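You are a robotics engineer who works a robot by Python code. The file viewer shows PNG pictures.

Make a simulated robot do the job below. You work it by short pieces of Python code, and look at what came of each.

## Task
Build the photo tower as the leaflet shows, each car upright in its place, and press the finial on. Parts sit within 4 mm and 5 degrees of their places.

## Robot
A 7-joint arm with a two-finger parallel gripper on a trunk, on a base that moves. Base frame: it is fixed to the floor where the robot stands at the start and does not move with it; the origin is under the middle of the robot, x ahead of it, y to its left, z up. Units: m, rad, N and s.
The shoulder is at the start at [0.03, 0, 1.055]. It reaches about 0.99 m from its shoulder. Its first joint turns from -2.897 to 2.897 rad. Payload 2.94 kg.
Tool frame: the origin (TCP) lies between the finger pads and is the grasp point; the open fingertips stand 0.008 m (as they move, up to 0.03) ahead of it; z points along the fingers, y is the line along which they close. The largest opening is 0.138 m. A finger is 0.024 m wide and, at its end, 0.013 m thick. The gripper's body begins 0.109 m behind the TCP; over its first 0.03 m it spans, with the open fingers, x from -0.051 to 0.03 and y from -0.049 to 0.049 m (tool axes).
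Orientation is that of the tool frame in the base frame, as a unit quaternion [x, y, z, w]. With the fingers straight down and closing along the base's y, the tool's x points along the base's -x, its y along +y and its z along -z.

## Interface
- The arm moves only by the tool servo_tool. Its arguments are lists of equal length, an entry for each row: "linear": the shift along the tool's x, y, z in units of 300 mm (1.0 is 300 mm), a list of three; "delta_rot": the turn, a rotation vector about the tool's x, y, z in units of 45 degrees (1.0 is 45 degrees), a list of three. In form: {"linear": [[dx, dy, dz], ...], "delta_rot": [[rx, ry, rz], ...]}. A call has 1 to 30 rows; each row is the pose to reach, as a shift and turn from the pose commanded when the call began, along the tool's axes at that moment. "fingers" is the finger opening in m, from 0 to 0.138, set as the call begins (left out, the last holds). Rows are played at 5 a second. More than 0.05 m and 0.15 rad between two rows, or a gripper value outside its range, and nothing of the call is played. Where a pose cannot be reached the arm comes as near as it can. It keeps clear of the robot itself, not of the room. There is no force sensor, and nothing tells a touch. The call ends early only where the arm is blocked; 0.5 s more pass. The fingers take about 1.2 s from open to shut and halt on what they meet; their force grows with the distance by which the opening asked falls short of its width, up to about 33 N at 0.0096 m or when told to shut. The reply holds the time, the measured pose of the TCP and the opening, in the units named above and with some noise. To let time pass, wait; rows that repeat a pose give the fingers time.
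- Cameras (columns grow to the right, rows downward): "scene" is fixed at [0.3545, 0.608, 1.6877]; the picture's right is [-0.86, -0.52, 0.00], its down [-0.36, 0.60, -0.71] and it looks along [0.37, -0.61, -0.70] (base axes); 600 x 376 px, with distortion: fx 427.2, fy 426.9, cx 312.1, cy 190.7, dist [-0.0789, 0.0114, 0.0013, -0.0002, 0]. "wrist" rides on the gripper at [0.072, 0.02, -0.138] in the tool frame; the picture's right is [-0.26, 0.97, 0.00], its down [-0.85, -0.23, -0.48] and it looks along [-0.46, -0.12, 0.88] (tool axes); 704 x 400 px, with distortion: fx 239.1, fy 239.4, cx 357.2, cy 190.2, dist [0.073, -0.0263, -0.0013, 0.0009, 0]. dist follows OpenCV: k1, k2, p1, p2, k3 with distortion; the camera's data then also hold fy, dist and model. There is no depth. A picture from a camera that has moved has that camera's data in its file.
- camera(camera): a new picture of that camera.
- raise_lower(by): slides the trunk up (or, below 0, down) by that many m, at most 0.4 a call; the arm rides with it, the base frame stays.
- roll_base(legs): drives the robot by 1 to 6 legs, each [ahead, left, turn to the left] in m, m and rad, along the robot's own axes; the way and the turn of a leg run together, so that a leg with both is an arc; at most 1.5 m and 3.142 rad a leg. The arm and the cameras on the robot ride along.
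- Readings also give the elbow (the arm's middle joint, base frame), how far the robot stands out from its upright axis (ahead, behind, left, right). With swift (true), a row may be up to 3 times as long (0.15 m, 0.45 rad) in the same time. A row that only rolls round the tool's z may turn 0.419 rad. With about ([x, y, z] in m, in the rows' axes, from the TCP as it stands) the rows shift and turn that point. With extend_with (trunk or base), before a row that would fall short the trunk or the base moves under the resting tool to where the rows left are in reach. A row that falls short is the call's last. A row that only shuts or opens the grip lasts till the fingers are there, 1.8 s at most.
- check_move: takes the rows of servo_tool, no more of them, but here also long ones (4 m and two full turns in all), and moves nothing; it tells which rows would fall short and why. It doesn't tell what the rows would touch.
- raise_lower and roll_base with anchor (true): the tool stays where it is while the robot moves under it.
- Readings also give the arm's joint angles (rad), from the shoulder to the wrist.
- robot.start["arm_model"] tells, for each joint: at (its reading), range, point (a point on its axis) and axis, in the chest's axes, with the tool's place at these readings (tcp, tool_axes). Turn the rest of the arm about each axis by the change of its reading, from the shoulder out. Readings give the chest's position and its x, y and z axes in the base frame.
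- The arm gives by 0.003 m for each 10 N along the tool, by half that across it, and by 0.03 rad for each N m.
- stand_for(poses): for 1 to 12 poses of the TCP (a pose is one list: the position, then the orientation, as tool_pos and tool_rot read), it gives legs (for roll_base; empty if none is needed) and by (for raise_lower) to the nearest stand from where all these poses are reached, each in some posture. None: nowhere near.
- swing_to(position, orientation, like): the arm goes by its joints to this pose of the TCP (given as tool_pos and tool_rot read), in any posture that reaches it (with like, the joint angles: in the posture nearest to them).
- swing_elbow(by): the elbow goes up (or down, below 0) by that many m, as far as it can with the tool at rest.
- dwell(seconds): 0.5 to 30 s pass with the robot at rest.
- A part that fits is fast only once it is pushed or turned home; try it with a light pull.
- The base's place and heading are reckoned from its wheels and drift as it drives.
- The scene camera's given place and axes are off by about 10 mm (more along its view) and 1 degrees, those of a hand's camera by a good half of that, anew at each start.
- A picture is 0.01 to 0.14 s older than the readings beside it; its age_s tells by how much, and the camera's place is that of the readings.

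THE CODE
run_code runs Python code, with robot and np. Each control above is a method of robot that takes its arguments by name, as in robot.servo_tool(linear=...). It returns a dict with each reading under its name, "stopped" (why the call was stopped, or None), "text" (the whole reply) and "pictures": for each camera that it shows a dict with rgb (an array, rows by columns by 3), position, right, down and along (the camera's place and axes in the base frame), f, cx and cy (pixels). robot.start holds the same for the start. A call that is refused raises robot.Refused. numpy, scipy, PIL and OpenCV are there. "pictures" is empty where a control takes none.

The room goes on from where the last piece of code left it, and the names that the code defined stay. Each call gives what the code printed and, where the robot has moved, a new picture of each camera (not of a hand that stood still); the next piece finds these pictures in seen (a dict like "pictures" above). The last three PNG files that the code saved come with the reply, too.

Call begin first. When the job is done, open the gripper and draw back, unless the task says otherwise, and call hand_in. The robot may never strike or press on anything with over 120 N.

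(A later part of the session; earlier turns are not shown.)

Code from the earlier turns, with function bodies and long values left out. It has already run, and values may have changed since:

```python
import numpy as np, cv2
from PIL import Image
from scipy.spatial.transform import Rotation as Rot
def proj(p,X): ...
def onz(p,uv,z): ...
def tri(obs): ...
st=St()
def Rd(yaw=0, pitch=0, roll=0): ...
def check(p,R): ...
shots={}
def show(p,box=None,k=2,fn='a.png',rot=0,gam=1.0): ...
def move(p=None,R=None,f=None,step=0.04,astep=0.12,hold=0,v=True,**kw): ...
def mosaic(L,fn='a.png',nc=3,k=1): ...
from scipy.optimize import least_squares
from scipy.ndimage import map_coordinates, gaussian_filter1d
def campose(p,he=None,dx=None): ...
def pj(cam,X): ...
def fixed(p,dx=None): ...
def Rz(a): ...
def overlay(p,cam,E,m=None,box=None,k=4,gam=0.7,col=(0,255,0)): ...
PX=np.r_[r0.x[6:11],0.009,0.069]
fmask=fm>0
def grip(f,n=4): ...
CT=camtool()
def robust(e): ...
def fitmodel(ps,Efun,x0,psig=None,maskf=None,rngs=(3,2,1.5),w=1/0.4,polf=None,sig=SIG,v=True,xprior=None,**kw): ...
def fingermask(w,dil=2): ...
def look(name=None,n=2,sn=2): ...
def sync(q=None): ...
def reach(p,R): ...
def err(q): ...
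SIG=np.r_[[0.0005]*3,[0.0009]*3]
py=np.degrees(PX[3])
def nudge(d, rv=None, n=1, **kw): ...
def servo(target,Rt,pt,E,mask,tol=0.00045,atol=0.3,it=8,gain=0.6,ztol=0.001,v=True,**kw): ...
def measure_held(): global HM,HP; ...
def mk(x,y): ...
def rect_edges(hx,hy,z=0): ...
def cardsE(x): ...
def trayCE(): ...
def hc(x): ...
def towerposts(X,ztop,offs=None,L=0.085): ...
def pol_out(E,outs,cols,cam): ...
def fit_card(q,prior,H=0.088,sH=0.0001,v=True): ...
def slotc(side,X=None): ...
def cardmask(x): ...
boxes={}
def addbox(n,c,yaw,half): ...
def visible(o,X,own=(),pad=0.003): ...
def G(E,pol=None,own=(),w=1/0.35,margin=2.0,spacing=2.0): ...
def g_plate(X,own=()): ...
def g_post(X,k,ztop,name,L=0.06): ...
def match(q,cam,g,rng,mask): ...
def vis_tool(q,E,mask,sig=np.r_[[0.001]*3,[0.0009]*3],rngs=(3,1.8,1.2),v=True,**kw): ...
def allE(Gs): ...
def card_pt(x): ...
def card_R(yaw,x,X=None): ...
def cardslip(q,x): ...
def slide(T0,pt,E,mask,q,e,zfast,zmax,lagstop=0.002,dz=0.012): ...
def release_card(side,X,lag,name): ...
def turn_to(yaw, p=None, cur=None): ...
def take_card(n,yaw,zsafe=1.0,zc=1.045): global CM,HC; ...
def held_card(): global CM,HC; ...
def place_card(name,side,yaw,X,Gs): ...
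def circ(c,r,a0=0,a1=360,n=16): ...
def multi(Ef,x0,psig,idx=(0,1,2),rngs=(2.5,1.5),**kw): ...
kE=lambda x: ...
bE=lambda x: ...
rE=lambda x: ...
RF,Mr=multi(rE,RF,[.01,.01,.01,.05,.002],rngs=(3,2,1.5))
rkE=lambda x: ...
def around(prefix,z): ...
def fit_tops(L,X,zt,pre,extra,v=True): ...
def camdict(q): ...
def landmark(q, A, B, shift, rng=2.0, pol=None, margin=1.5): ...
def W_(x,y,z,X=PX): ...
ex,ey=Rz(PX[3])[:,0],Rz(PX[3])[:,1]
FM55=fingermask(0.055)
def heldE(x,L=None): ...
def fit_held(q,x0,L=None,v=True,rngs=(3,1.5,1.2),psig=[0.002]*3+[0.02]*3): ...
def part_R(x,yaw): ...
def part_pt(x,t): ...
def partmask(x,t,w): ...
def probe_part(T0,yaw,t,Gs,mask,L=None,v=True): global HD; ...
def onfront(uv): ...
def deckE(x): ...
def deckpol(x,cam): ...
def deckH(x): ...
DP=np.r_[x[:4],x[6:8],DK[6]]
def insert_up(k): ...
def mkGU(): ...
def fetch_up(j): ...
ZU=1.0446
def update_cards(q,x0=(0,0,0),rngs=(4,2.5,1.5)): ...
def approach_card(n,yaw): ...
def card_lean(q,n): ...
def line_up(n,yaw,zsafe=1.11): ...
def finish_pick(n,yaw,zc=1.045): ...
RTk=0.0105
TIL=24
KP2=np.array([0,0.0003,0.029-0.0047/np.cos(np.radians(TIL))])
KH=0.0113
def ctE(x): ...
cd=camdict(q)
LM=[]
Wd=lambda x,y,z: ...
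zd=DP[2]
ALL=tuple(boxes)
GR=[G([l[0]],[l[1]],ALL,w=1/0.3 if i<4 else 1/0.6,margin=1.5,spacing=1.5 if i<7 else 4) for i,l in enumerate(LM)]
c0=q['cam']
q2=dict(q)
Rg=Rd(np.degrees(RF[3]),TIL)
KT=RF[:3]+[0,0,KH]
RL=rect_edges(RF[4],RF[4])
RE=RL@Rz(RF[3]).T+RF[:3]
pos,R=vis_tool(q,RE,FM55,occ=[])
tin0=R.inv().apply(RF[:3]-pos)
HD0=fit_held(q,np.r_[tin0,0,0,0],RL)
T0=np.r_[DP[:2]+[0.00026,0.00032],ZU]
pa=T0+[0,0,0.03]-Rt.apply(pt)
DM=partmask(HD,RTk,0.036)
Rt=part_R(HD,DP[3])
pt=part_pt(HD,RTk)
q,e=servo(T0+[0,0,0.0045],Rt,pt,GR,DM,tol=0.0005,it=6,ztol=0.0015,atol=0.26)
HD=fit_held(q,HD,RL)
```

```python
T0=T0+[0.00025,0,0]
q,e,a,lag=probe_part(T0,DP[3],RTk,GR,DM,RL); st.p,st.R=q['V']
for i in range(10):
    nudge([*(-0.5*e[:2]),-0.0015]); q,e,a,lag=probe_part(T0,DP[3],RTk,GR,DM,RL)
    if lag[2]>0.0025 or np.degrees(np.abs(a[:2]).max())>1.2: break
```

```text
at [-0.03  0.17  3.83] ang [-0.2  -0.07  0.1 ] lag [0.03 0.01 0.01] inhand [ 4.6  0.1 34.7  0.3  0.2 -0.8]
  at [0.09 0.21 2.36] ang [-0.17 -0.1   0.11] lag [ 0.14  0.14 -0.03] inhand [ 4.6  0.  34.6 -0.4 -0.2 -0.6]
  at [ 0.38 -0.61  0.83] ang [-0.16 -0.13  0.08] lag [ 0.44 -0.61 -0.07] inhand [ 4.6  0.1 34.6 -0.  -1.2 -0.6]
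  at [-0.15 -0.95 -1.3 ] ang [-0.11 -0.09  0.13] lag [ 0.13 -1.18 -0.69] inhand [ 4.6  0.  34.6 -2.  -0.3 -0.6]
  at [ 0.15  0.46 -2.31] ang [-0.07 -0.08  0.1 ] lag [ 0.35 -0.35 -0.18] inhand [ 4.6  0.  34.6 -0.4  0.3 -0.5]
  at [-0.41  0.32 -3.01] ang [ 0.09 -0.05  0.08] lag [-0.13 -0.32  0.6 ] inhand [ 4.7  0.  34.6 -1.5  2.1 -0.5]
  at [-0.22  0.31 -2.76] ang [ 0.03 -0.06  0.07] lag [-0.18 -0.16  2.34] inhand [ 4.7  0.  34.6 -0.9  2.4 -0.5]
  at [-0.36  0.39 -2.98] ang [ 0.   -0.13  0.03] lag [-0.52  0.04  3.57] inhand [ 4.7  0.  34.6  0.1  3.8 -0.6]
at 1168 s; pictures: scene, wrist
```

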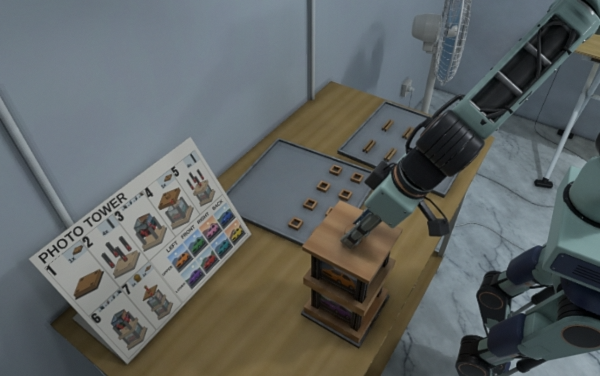

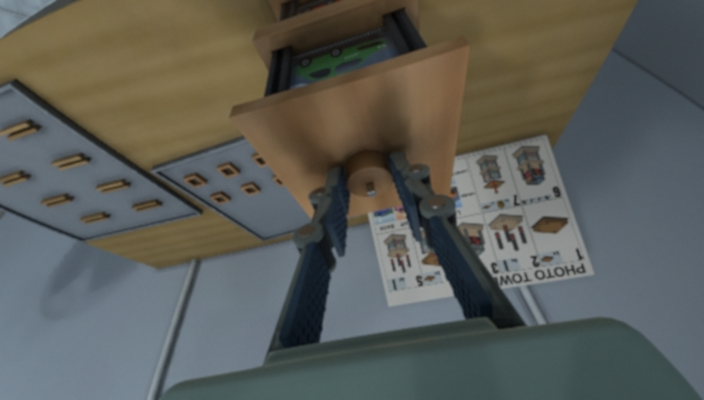

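```python
nudge([0,0,0.0028]); q,e,a,lag=probe_part(T0,DP[3],RTk,GR,DM,RL)
grip(0.06,4); nudge([0,0,0.045],step=0.02); grip(0.138,4); sync()
move([0.44,0.10,1.15],Rd(0,25),v=False)
Rv=Rd(18,55); move([0.41,0.09,1.12],Rv); print(st.last['joint angles']); pv=[0.41,0.09,1.0]; print(check(pv,Rv))
move([0.41,0.09,1.045],Rv,step=0.02); q=look('side1',4); print(st.last['joint angles'],st.last['elbow'])
show(q,(230,0,490,260),k=6,gam=0.6,rot=180)
```

```text
at [-0.09  0.49 -2.53] ang [ 0.05 -0.11  0.1 ] lag [-0.21  0.1   1.26] inhand [ 4.6  0.  34.6  0.   2.2 -0.6]
t=1182.3 pos=[0.4088, 0.0902, 1.1213] err_mm=[-1.2  0.2  1.3] aerr_deg=[-0.07 -0.11  0.11] w=0.1381 stop=None
[-0.963, -0.024, 0.3, 2.562, -1.658, 0.735, 2.379]
would fall short: row 1, 2, 3 (row 1: joint 4 at its end (1 is at the shoulder); short by 0.04 m and 0.0 rad; the last pose is in reach with the trunk moved by -0.15 m; with extend_with the robot looks for a place from which the rows are in reach)
STOPPED/SHORT t=1183.0 pos=[0.4089, 0.0902, 1.1214] err_mm=[-1.1  0.2 76.4] aerr_deg=[-0.12 -0.12 -0.05] w=0.1381 stop=None 
 t: 1183.0
tool_pos: [0.4089, 0.0902, 1.1214]
tool_rot: [-0.139, 0.876, 0.071, 0.457]
gripper_width: 0.1381
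joint angles: [-0.963, -0.024, 0.3, 2.56, -1.658, 0.735, 2.379]
elbow: [0.1283, -0.1939, 1.546]
out of reach, approached as far as the arm can: row 1 (row 1: joint 4 at its end (1 is at the shoulder); short by 0.02 m and 0.0 rad)
joints allow a turn about the tool's z of: [0.524, -5.236]
trunk travel left (down, up): [-0.406, 0.047]
robot x, y, heading: [0.0962, -0.2182, 0.009]
stands out: [0.356, 0.283, 0.389, 0.283]
chest position: [0.0927, -0.2201, 1.1848]
chest axes: [[0.9999, 0.0106, 0.0], [-0.0106, 0.9999, 0.0], [0.0, 0.0, 1.0]]
Traceback (most recent call last):
  File "code99", line 6, in <module>
    move([0.41,0.09,1.045],Rv,step=0.02); q=look('side1',4); print(st.last['joint angles'],st.last['elbow'])
    ~~~~^^^^^^^^^^^^^^^^^^^^^^^^^^^^^^^^
  File "code6", line 18, in move
    print('STOPPED/SHORT',rep(r),'\n',r['text']); resync(r); raise RuntimeError('move short')
                                                             ^^^^^^^^^^^^^^^^^^^^^^^^^^^^^^^^
RuntimeError: move short
at 1183 s; pictures: scene, wrist
```

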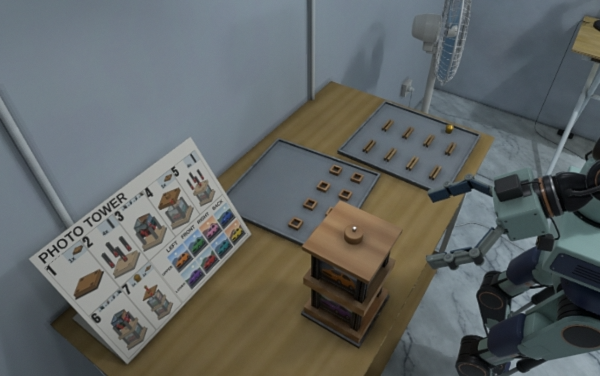

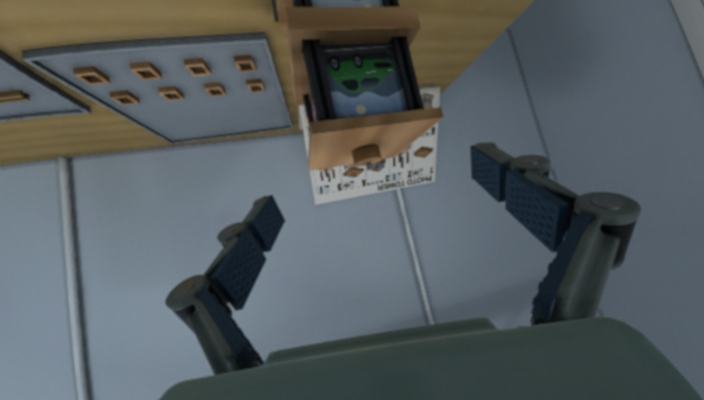

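```python
Rv=Rd(10,40); move([0.405,0.125,1.12],Rv); print(check([0.405,0.125,0.99],Rv))
move([0.405,0.125,0.99],Rv,step=0.02); q=look('side1',4); print(st.last['joint angles'],st.last['elbow'])
show(q,(240,40,500,300),k=6,gam=0.6,rot=180)
```

```text
t=1184.1 pos=[0.4067, 0.1246, 1.1197] err_mm=[ 1.7 -0.4 -0.3] aerr_deg=[-0.24  0.09 -0.32] w=0.1381 stop=None
every row is in reach
t=1186.0 pos=[0.4036, 0.1277, 0.9898] err_mm=[-1.4  2.7 -0.2] aerr_deg=[-0.04 -0.15 -0.13] w=0.1381 stop=None
[-1.011, 0.398, 0.241, 2.353, -1.578, 0.686, 2.489] [0.204, -0.0729, 1.5051]
at 1186 s; pictures: scene, wrist, a.png
```

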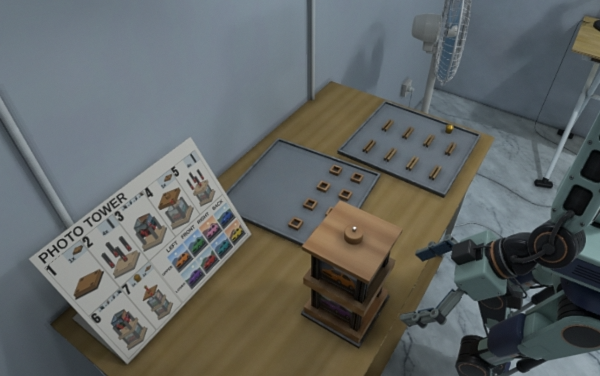

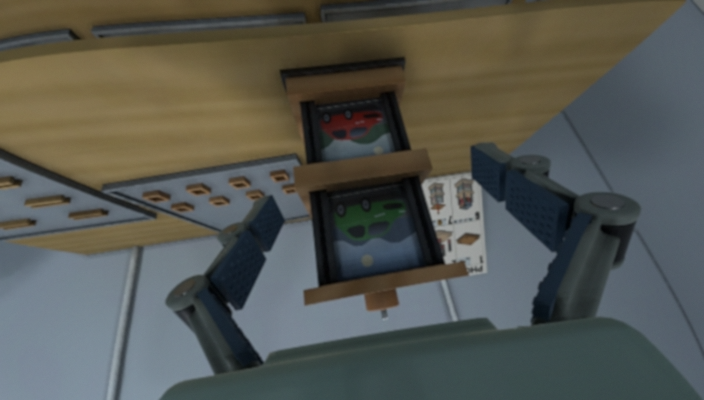

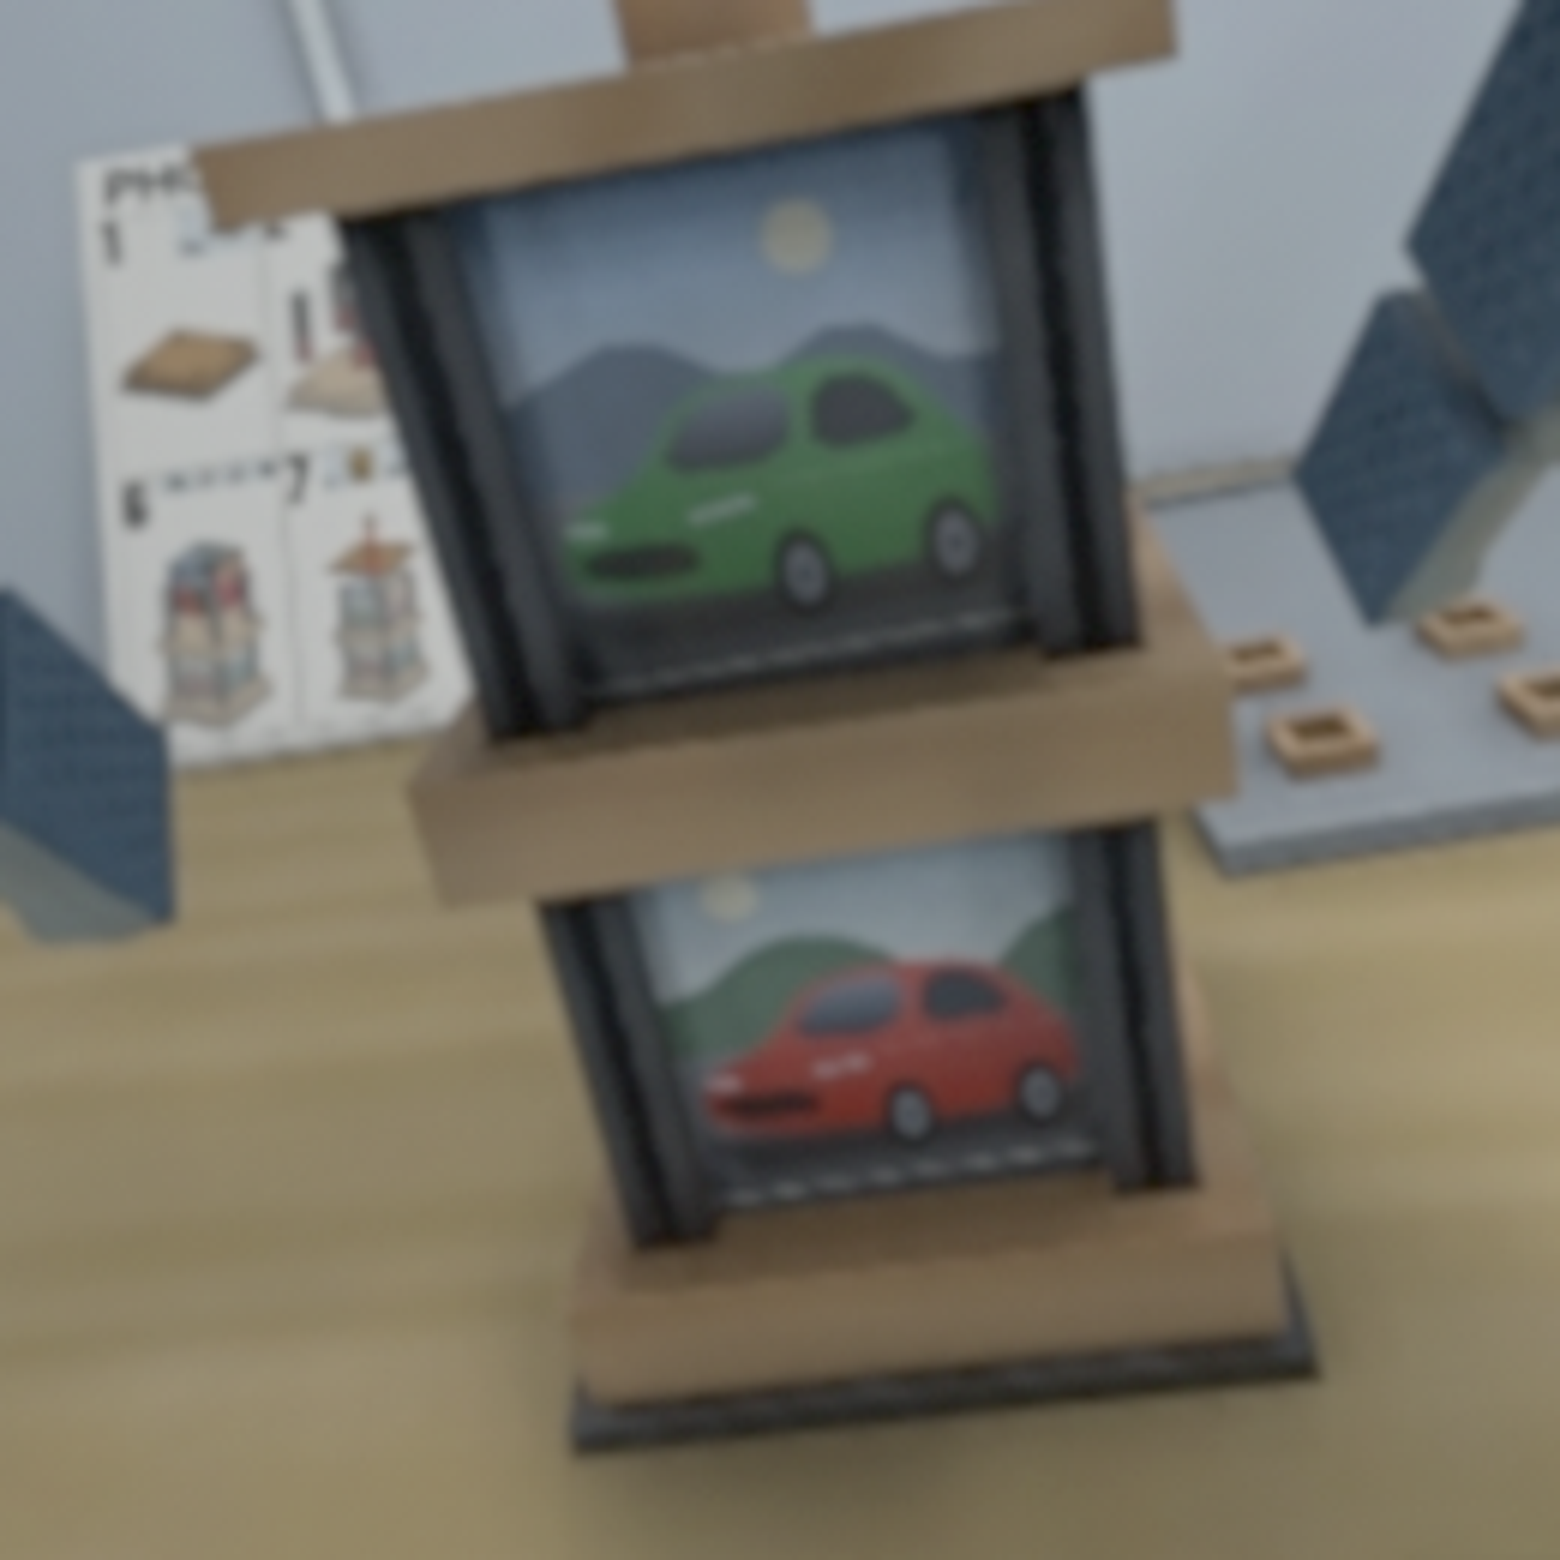

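```python
move([0.405,0.125,1.12])
move([0.44,0.10,1.15],Rd(0,25))
print(st.p)
```

```text
t=1187.7 pos=[0.4044, 0.1264, 1.1182] err_mm=[-0.6  1.4 -1.8] aerr_deg=[-0.05 -0.04 -0.13] w=0.1376 stop=None
t=1188.7 pos=[0.4388, 0.0994, 1.1515] err_mm=[-1.2 -0.6  1.5] aerr_deg=[ 0.25  0.29 -0.06] w=0.1379 stop=None
[0.44 0.1  1.15]
at 1189 s; pictures: scene, wrist
```

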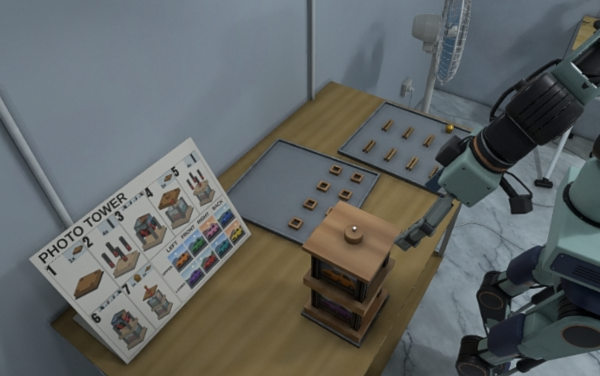

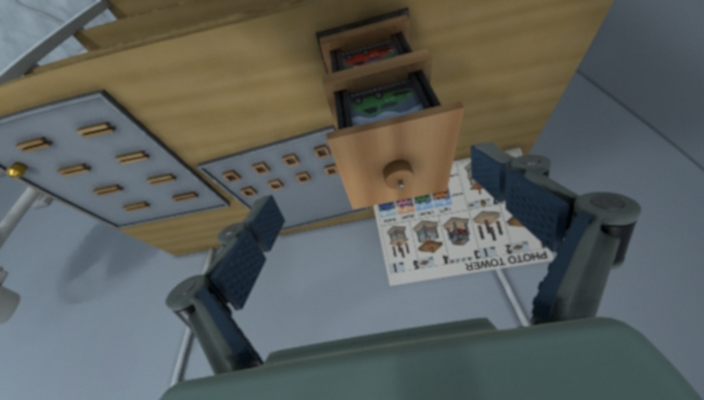

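```python
move([PX[0],PX[1],1.14],Rd(py),v=False)
move([PX[0],PX[1],1.085],Rd(py))
LP=around('pin',1.085)
ims=[]
for q in LP:
    c=fixed(q); 
    u=proj(c,np.array([[0.538,0.129,1.074]]))
    u=np.array(u).reshape(-1)[:2]; print(u)
    x,y=int(u[0]),int(u[1]); ims.append(q['rgb'][y-40:y+40,x-40:x+40])
mosaic(ims,'a.png',nc=2,k=7)
```

```text
t=1190.7 pos=[0.5378, 0.127, 1.0848] err_mm=[ 0.1 -1.9 -0.2] aerr_deg=[-0.11  0.12 -0.37] w=0.1379 stop=None
[-0.579, 0.513, 0.155, 1.464, -0.079, 1.171, 0.815] [0.2935, -0.1012, 1.4829]
[368.456  178.2693]
[369.8697 179.0329]
[365.1855 178.8348]
[367.449  176.2865]
at 1212 s; pictures: scene, wrist, a.png
```

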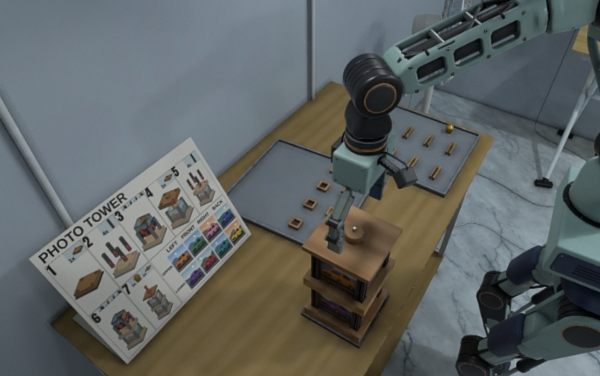

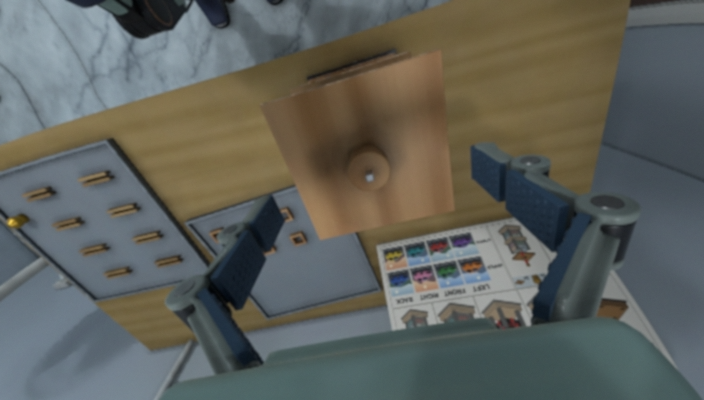

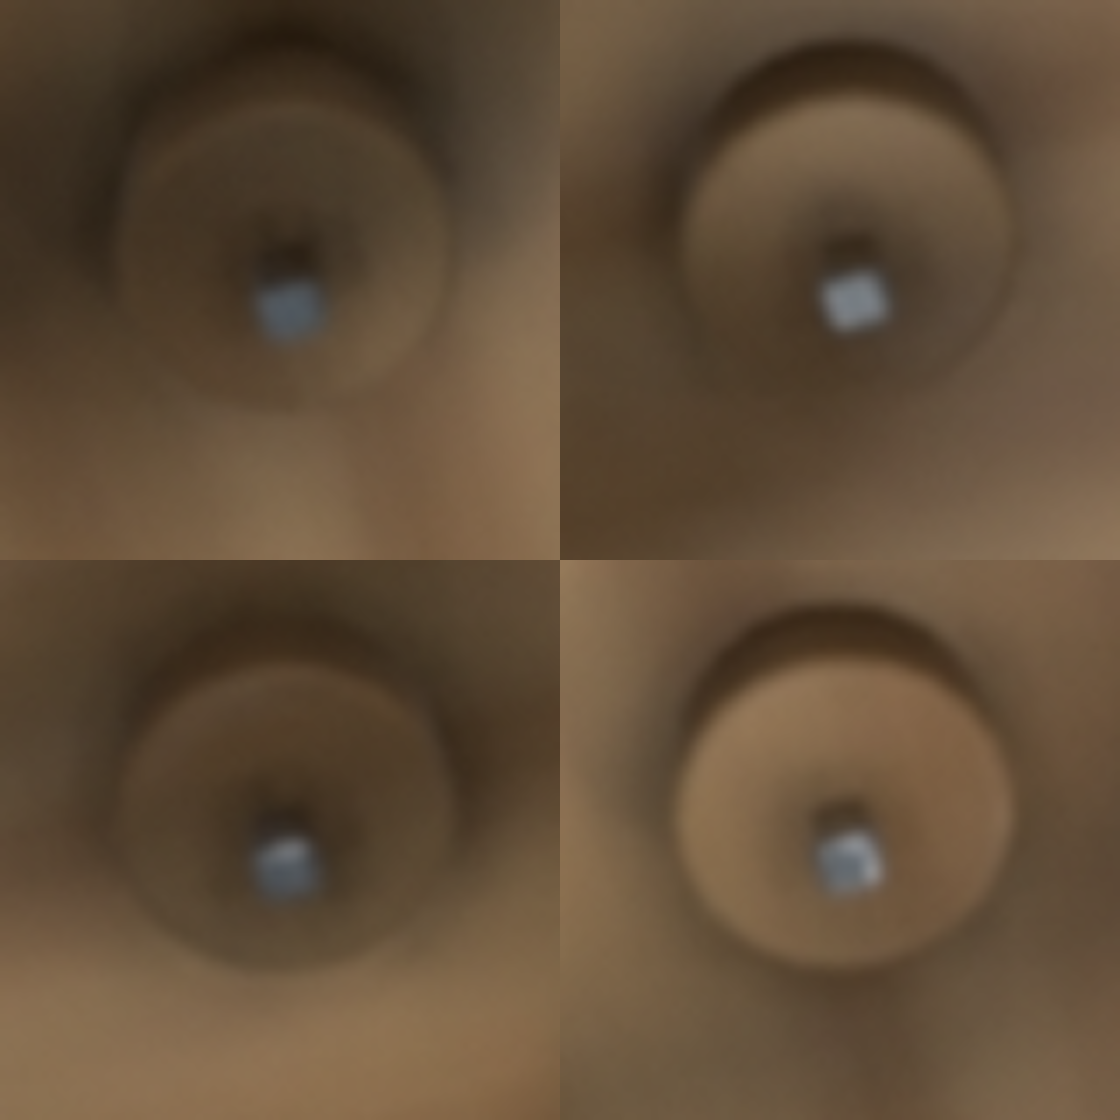

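```python
def roofE(x,cam=None):
    cx,cy,z,a,h=x[:5]
    E=rect_edges(h,h)@Rz(a).T+[cx,cy,z]
    return E
def rmask(p,cam,x): return fmask
xr,cams,Ms,dxs=fitmodel(LP,roofE,[0.538,0.129,1.052,np.radians(py),0.070],psig=[.01,.01,.01,.05,.003],maskf=rmask,rngs=(4,2.5,1.5))
print(np.degrees(xr[3]))
mosaic([overlay(q,c,roofE(xr),m,k=3) for q,c,m in zip(LP,cams,Ms)],'a.png',nc=2)
for q,c in zip(LP,cams): q['cam']=c
# pin top centroid
obs=[]
for q in LP:
    u=pj(q['cam'],np.array([[xr[0],xr[1],1.080]]))[0]; x,y=int(round(u[0])),int(round(u[1]))
    a=q['rgbf'][y-9:y+10,x-9:x+10]; s=a[...,2]-0.62*a[...,0]; s=np.clip(s-np.median(s),0,None); s=np.clip(s/ (0.7*s.max()),0,1); s[s<0.3]=0
    yy,xx=np.mgrid[y-9:y+10,x-9:x+10]; c=((xx*s).sum()/s.sum(),(yy*s).sum()/s.sum()); print(u,c,s.sum())
    obs.append((camdict(q),c))
print(tri(obs))
```

```text
x [ 537.79  128.89 1050.05  -55.23   70.26] 
sd [0.36 0.36 0.92 0.64 0.33]
  n 323 rms 0.40 [ 0.4 -0.1 -0.4 -0.2  5.3 -0.1]
  n 337 rms 0.44 [-0.5 -0.   0.4  1.1 -0.1  1.5]
  n 311 rms 0.27 [-0.3  0.   0.5 -3.3  0.5 -2.1]
  n 339 rms 0.32 [ 0.4  0.1 -0.4 -0.8  2.4  0.7]
-3.1645356850839965
[368.9905 182.7826] (np.float64(369.10217837103335), np.float64(181.84759875797243)) 72.799286
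[370.6026 182.844 ] (np.float64(370.7929021206387), np.float64(181.48172808178256)) 66.71481
[365.591  183.0113] (np.float64(365.3969385987566), np.float64(181.47723286645632)) 70.06719
[368.0942 180.5161] (np.float64(367.9964337831109), np.float64(178.6610892229438)) 71.50494
(array([0.538 , 0.1288, 1.0778]), [0.0002, 0.0, 0.0002, 0.0001])
at 1212 s; pictures: a.png
```

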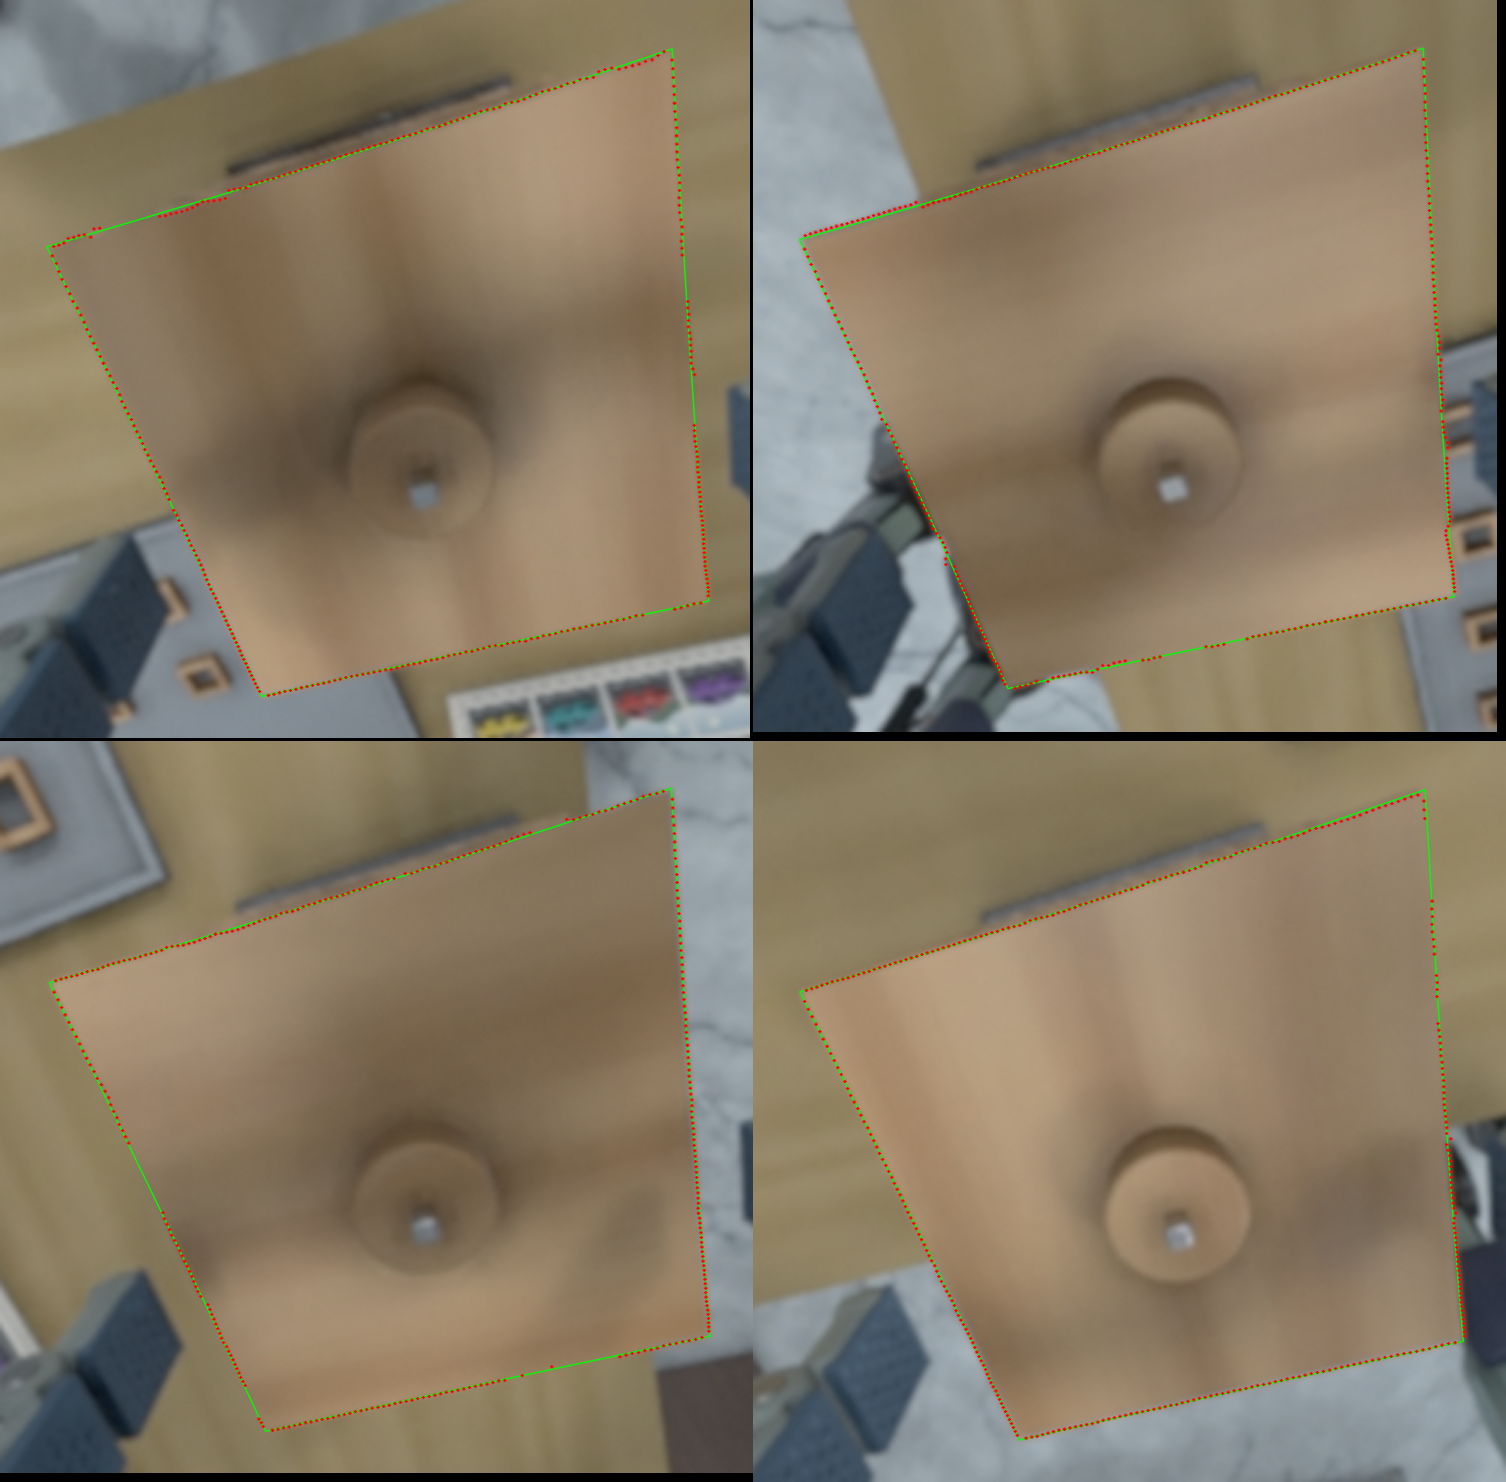

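```python
show(shots['leaf2'],k=2,fn='b.png')
move([0.5377,0.1289,1.14],Rd(py),v=False)
move([0.52,-0.20,1.14],Rd(0),v=False)
print(reach([0.527,-0.628,0.90],Rd(0)),reach([0.527,-0.628,0.835],Rd(0)))
move([0.52,-0.60,0.98],Rd(0))
q=look('f0',3); print(q['q'])
```

```text
0.5742632598895285 0.5793680105588745
t=1217.9 pos=[0.5156, -0.605, 0.9768] err_mm=[-4.4 -5.  -3.2] aerr_deg=[0.46 0.23 0.  ] w=0.1379 stop=None
[ 0.63   0.705 -0.222  1.552  0.18   0.909 -0.901]
at 1218 s; pictures: scene, wrist, b.png
```

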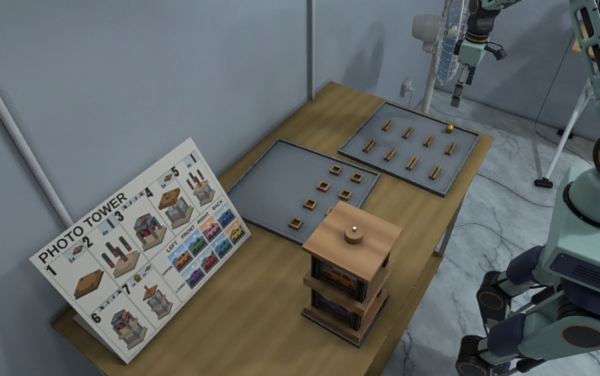

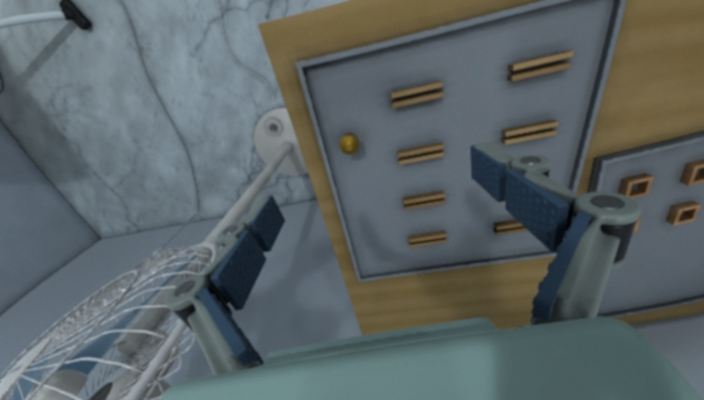

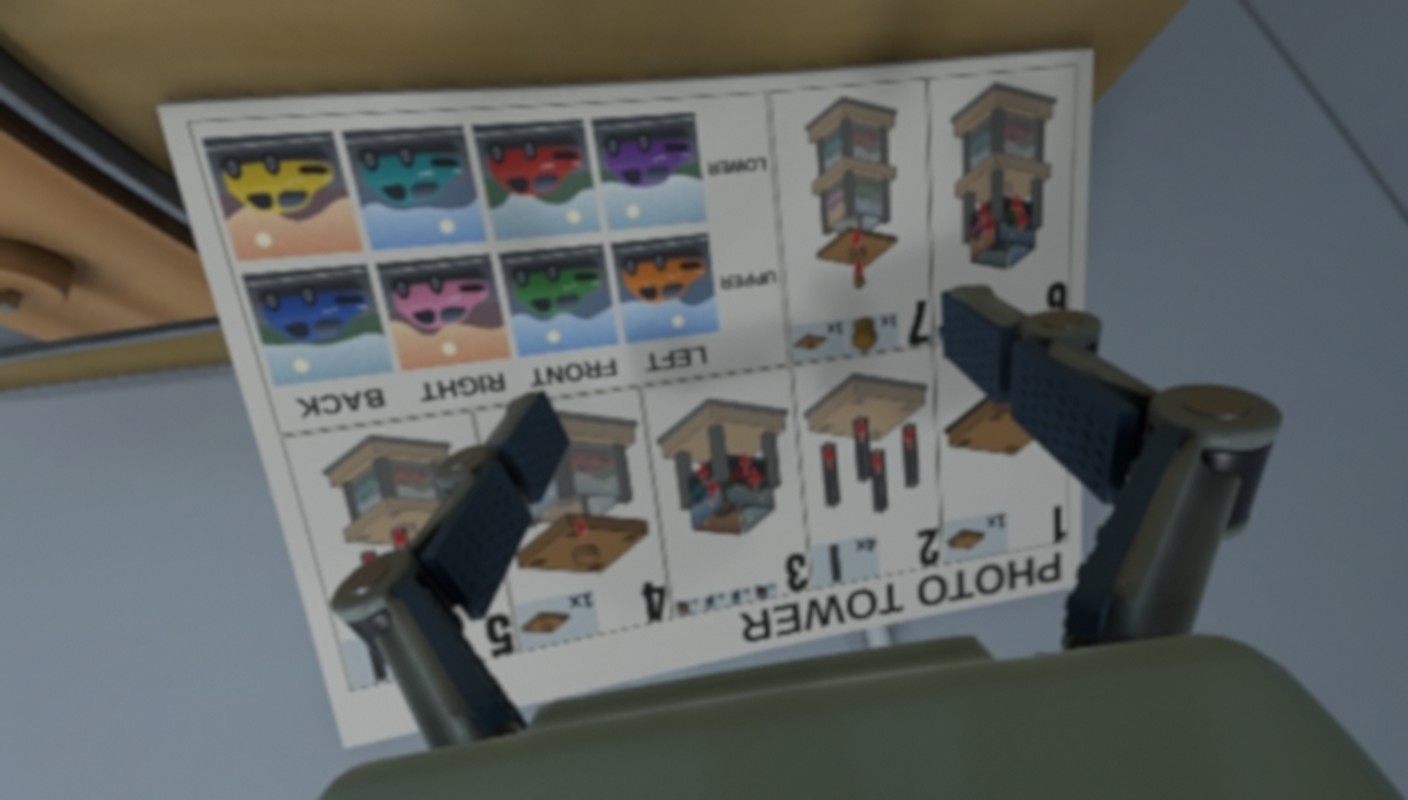

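```python
show(shots['leaf2'],box=(385,110,475,190),k=10,fn='b.png',rot=180,gam=0.7)
X=onz(fixed(q),(349,143),0.822); print(X)
FN=X.copy()
LF=[]
for yw in (0,-60,0,60,120):
    R_=Rd(yw); move(np.r_[FN[:2],0.865 if LF else 0.90],R_,v=False)
    if not LF: move(np.r_[FN[:2],0.865],R_,v=False)
    if yw==0 and LF: continue
    LF.append(look('fn%d'%yw,4))
move(R=Rd(60),v=False); move(R=Rd(0),v=False)
ims=[]
for q in LF:
    u=np.array(proj(fixed(q),FN[None])).reshape(-1); x,y=int(u[0]),int(u[1]); ims.append((255*(q['rgbf'][y-35:y+35,x-35:x+35]/255)**0.7).astype(np.uint8)); print(x,y)
mosaic(ims,'a.png',nc=2,k=8)
```

```text
[ 0.5253 -0.6251  0.822 ]
366 171
371 168
362 169
361 165
at 1235 s; pictures: scene, wrist, b.png, a.png
```

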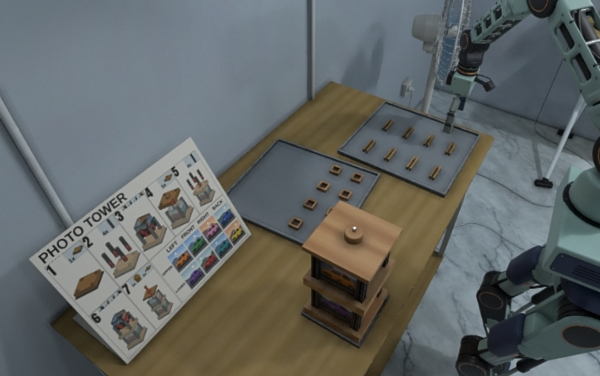

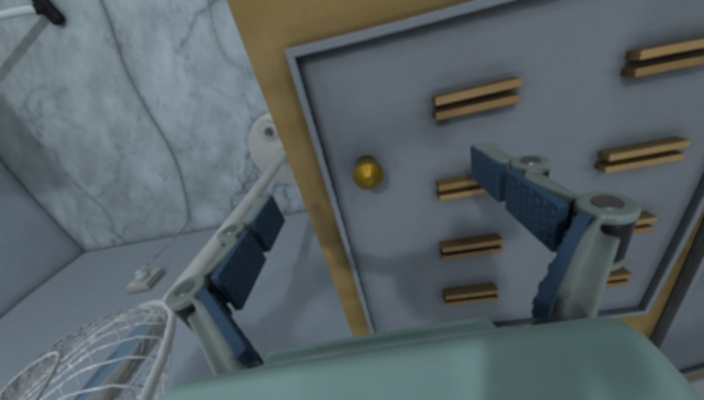

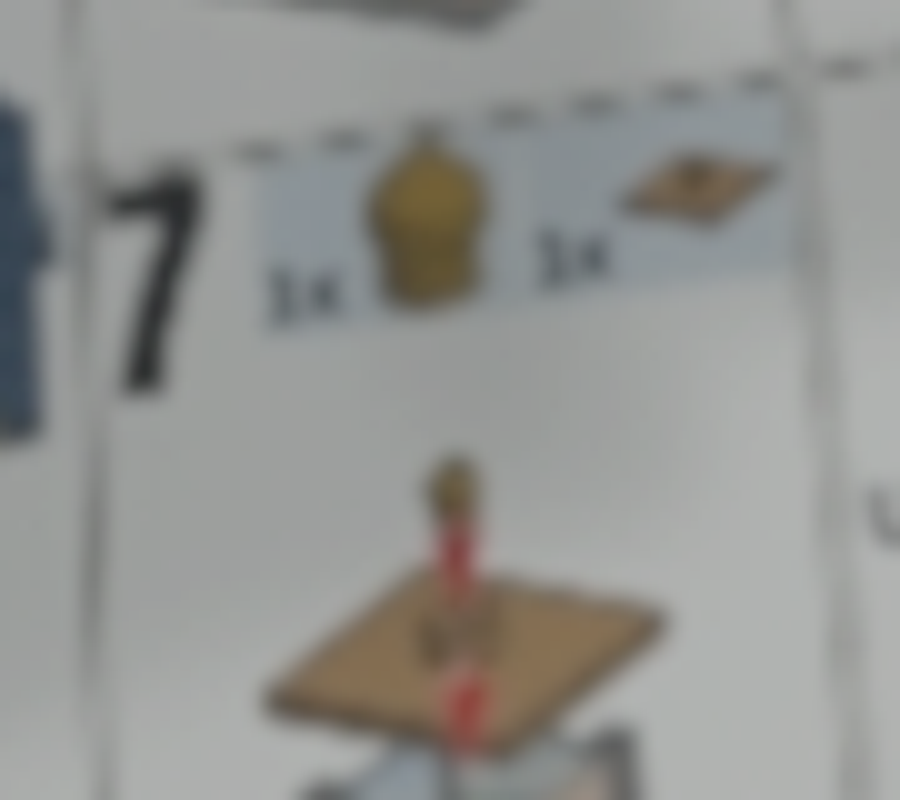

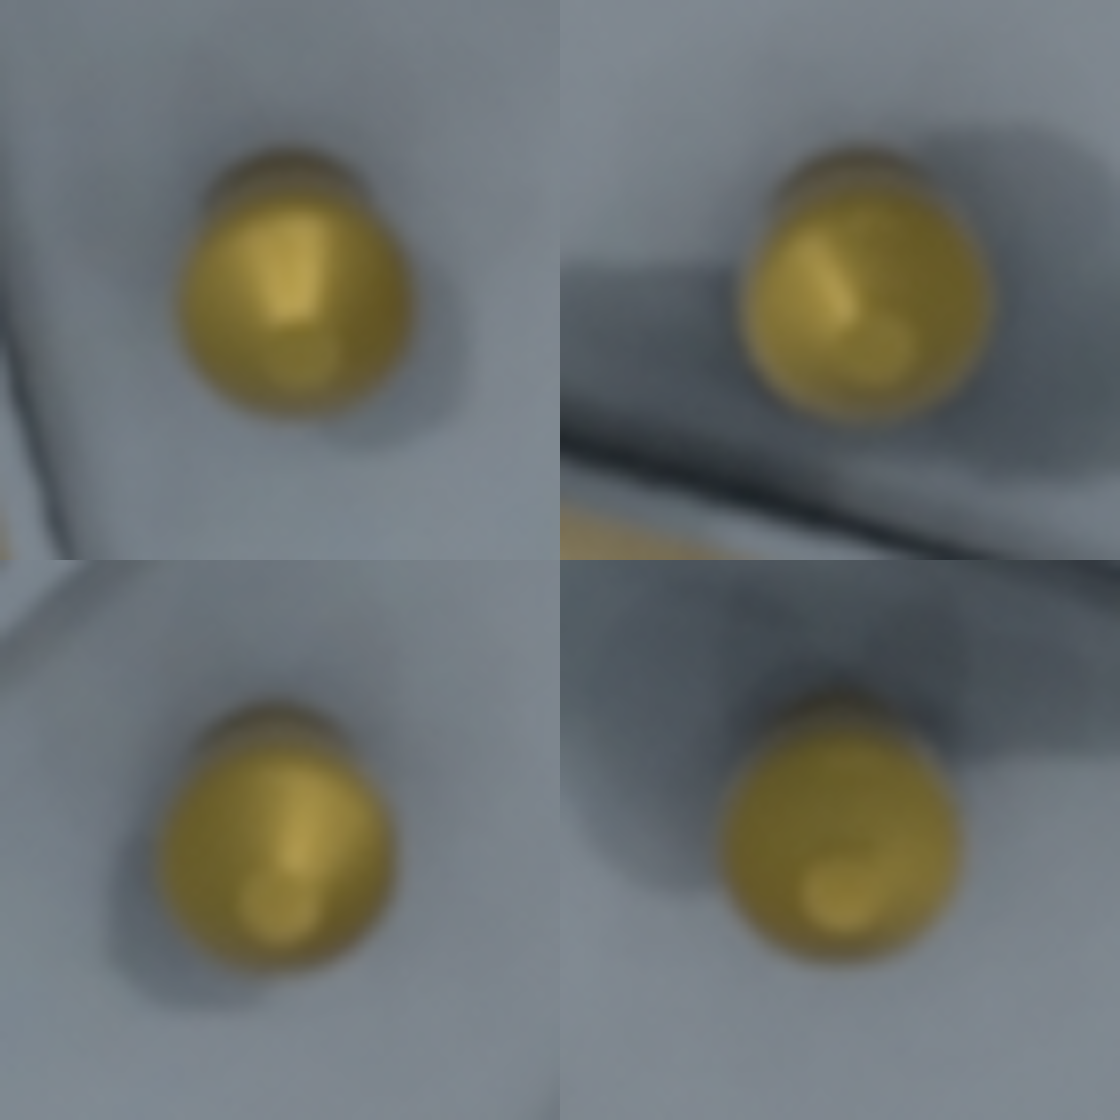

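```python
move([0.515,-0.615,0.89],Rd(0),v=False)
print(check([0.515,-0.615,0.86],Rd(-15,48)))
move([0.515,-0.615,0.89],Rd(-15,48))
move([0.525,-0.625,0.852],Rd(-15,48))
q=look('fside',5); print(q['q'])
u=np.array(proj(fixed(q),FN[None])).reshape(-1); x,y=int(u[0]),int(u[1]); print(x,y)
show(q,box=(x-40,y-40,x+40,y+40),k=10,gam=0.7)
```

```text
every row is in reach
t=1237.9 pos=[0.5126, -0.6145, 0.8909] err_mm=[-2.4  0.5  0.9] aerr_deg=[-0.11  0.42 -0.17] w=0.1379 stop=None
t=1238.7 pos=[0.5221, -0.6238, 0.8504] err_mm=[-2.9  1.2 -1.6] aerr_deg=[-0.02  0.3  -0.12] w=0.1379 stop=None
[ 1.84   1.306  0.909  2.026  0.213 -0.291 -1.564]
362 155
at 1239 s; pictures: scene, wrist, a.png
```

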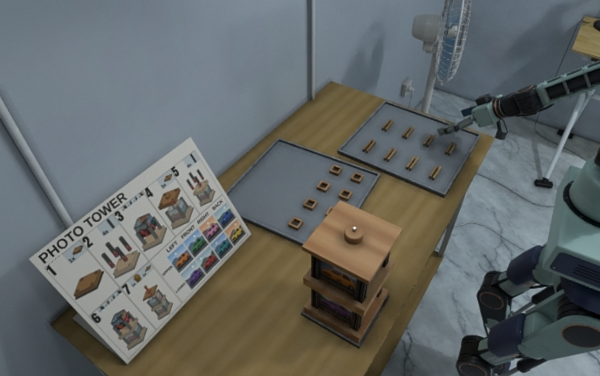

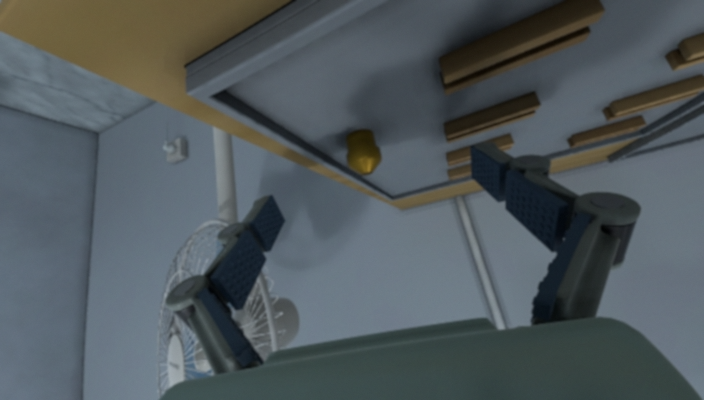

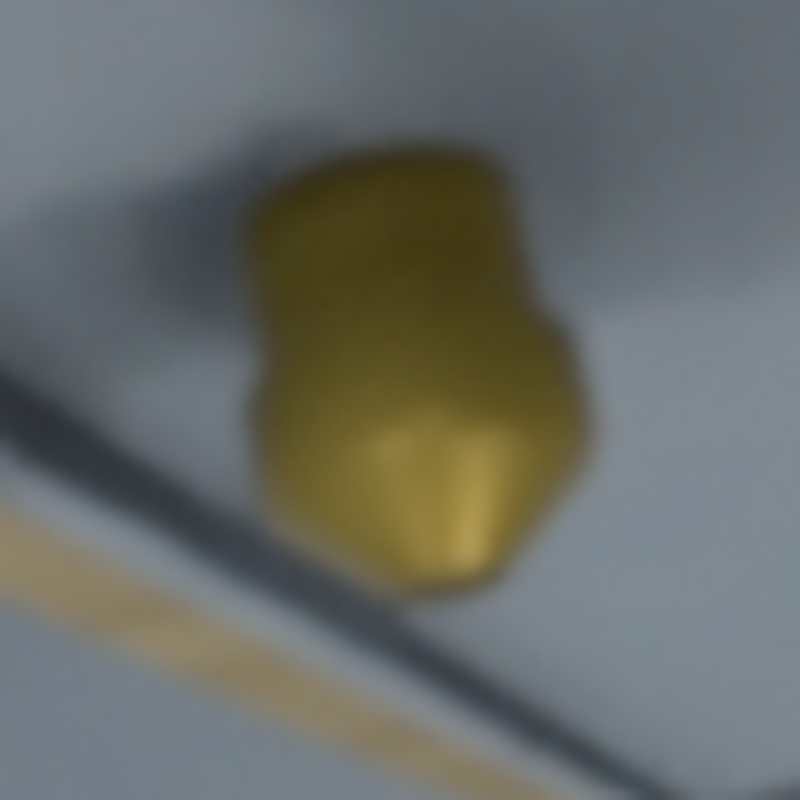

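```python
move([0.515,-0.615,0.90],Rd(-15,48),v=False); move([0.52,-0.62,0.90],Rd(0),v=False); print(st.last['joint angles'],st.last['elbow'])
LFa=LF+[shots['fside']]
def goldness(q):
    a=q['rgbf']; return (a[...,0]+a[...,1]-2*a[...,2])/(a.sum(2)+30)*3
def outline(q,cam,c,n=72,rmax=30):
    u0=pj(cam,np.array([c]))[0]; a=q['rgbf']; g=(a[...,0]+a[...,1])/2-a[...,2]
    out=[]; rr=np.arange(4,rmax,0.1)
    for t in np.linspace(0,2*np.pi,n,endpoint=False):
        d=np.array([np.cos(t),np.sin(t)]); P_=u0+rr[:,None]*d
        pr=map_coordinates(g,[P_[:,1],P_[:,0]],order=1); gv=-gaussian_filter1d(pr,6,order=1); j=np.argmax(gv); out.append(P_[j])
    return np.array(out)
def sil(cam,c,prof,ax=None):
    # outline radius function via union of convex hulls of frusta
    th=np.linspace(0,2*np.pi,48,endpoint=False); Rm=np.eye(3) if ax is None else ax
    rings=[pj(cam,np.c_[r*np.cos(th),r*np.sin(th),np.full(48,z)]@Rm.T+c) for z,r in prof]
    return [cv2.convexHull(np.vstack([rings[i],rings[i+1]]).astype(np.float32)) for i in range(len(rings)-1)]
def sdist(H,U): return np.array([max(cv2.pointPolygonTest(h,(float(u[0]),float(u[1])),True) for h in H) for u in U])
OL=[outline(q,campose(q),FN) for q in LFa]
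def PROF(x): 
    r0,h0,r1,h1,r2,h2,r3,h3=x; return [(0,r0),(h0,r0),(h1,r1),(h2,r2),(h3,r3)]
x0=np.r_[FN[0],FN[1],0.806,0.009,0.013,0.011,0.015,0.012,0.020,0.004,0.030]
def f(z):
    o=[(z[:11]-x0)/np.r_[.01,.01,.001,[.003]*8]]
    for j,q in enumerate(LFa):
        d=z[11+6*j:17+6*j]; o+=[robust(sdist(sil(campose(q,None,d),z[:3],PROF(z[3:11])),OL[j])/0.3),d/SIG]
    return np.concatenate(o)
z0=np.r_[x0,np.zeros(6*len(LFa))]
r=least_squares(lambda y:f(z0+(y-1)*0.001),np.ones(len(z0)),diff_step=0.02,max_nfev=40); zf=z0+(r.x-1)*0.001
print(np.round(zf[:11]*1000,2)); print(np.round(zf[11:].reshape(-1,6)*1000,1))
ims=[]
for j,q in enumerate(LFa):
    cam=campose(q,None,zf[11+6*j:17+6*j]); u=pj(cam,FN[None])[0].astype(int); box=(u[0]-30,u[1]-30,u[0]+30,u[1]+30)
    E=np.concatenate([circ(zf[:3]+[0,0,z],rr,n=24) for z,rr in PROF(zf[3:11])])
    ims.append(overlay(q,cam,E,dict(u=OL[j]),box=box,k=8))
mosaic(ims,'a.png',nc=3)
```

```text
[0.653, 0.864, -0.22, 1.515, 0.229, 0.796, -0.942] [0.3515, -0.4028, 1.3949]
[ 527.7  -624.39  805.84    7.32   13.     12.58   14.68   12.31   17.13    6.71   27.99]
[[-1.1  0.7  0.7  0.4  0.8  0.1]
 [-0.1  2.  -1.4  1.4  0.3  0.1]
 [-0.1 -0.2  0.8 -0.1  0.1 -0. ]
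 [ 1.5 -0.4 -0.1 -0.2 -0.7 -0.3]
 [ 2.2  0.5  0.8 -0.1 -0.6  0.4]]
at 1242 s; pictures: scene, wrist, a.png
```

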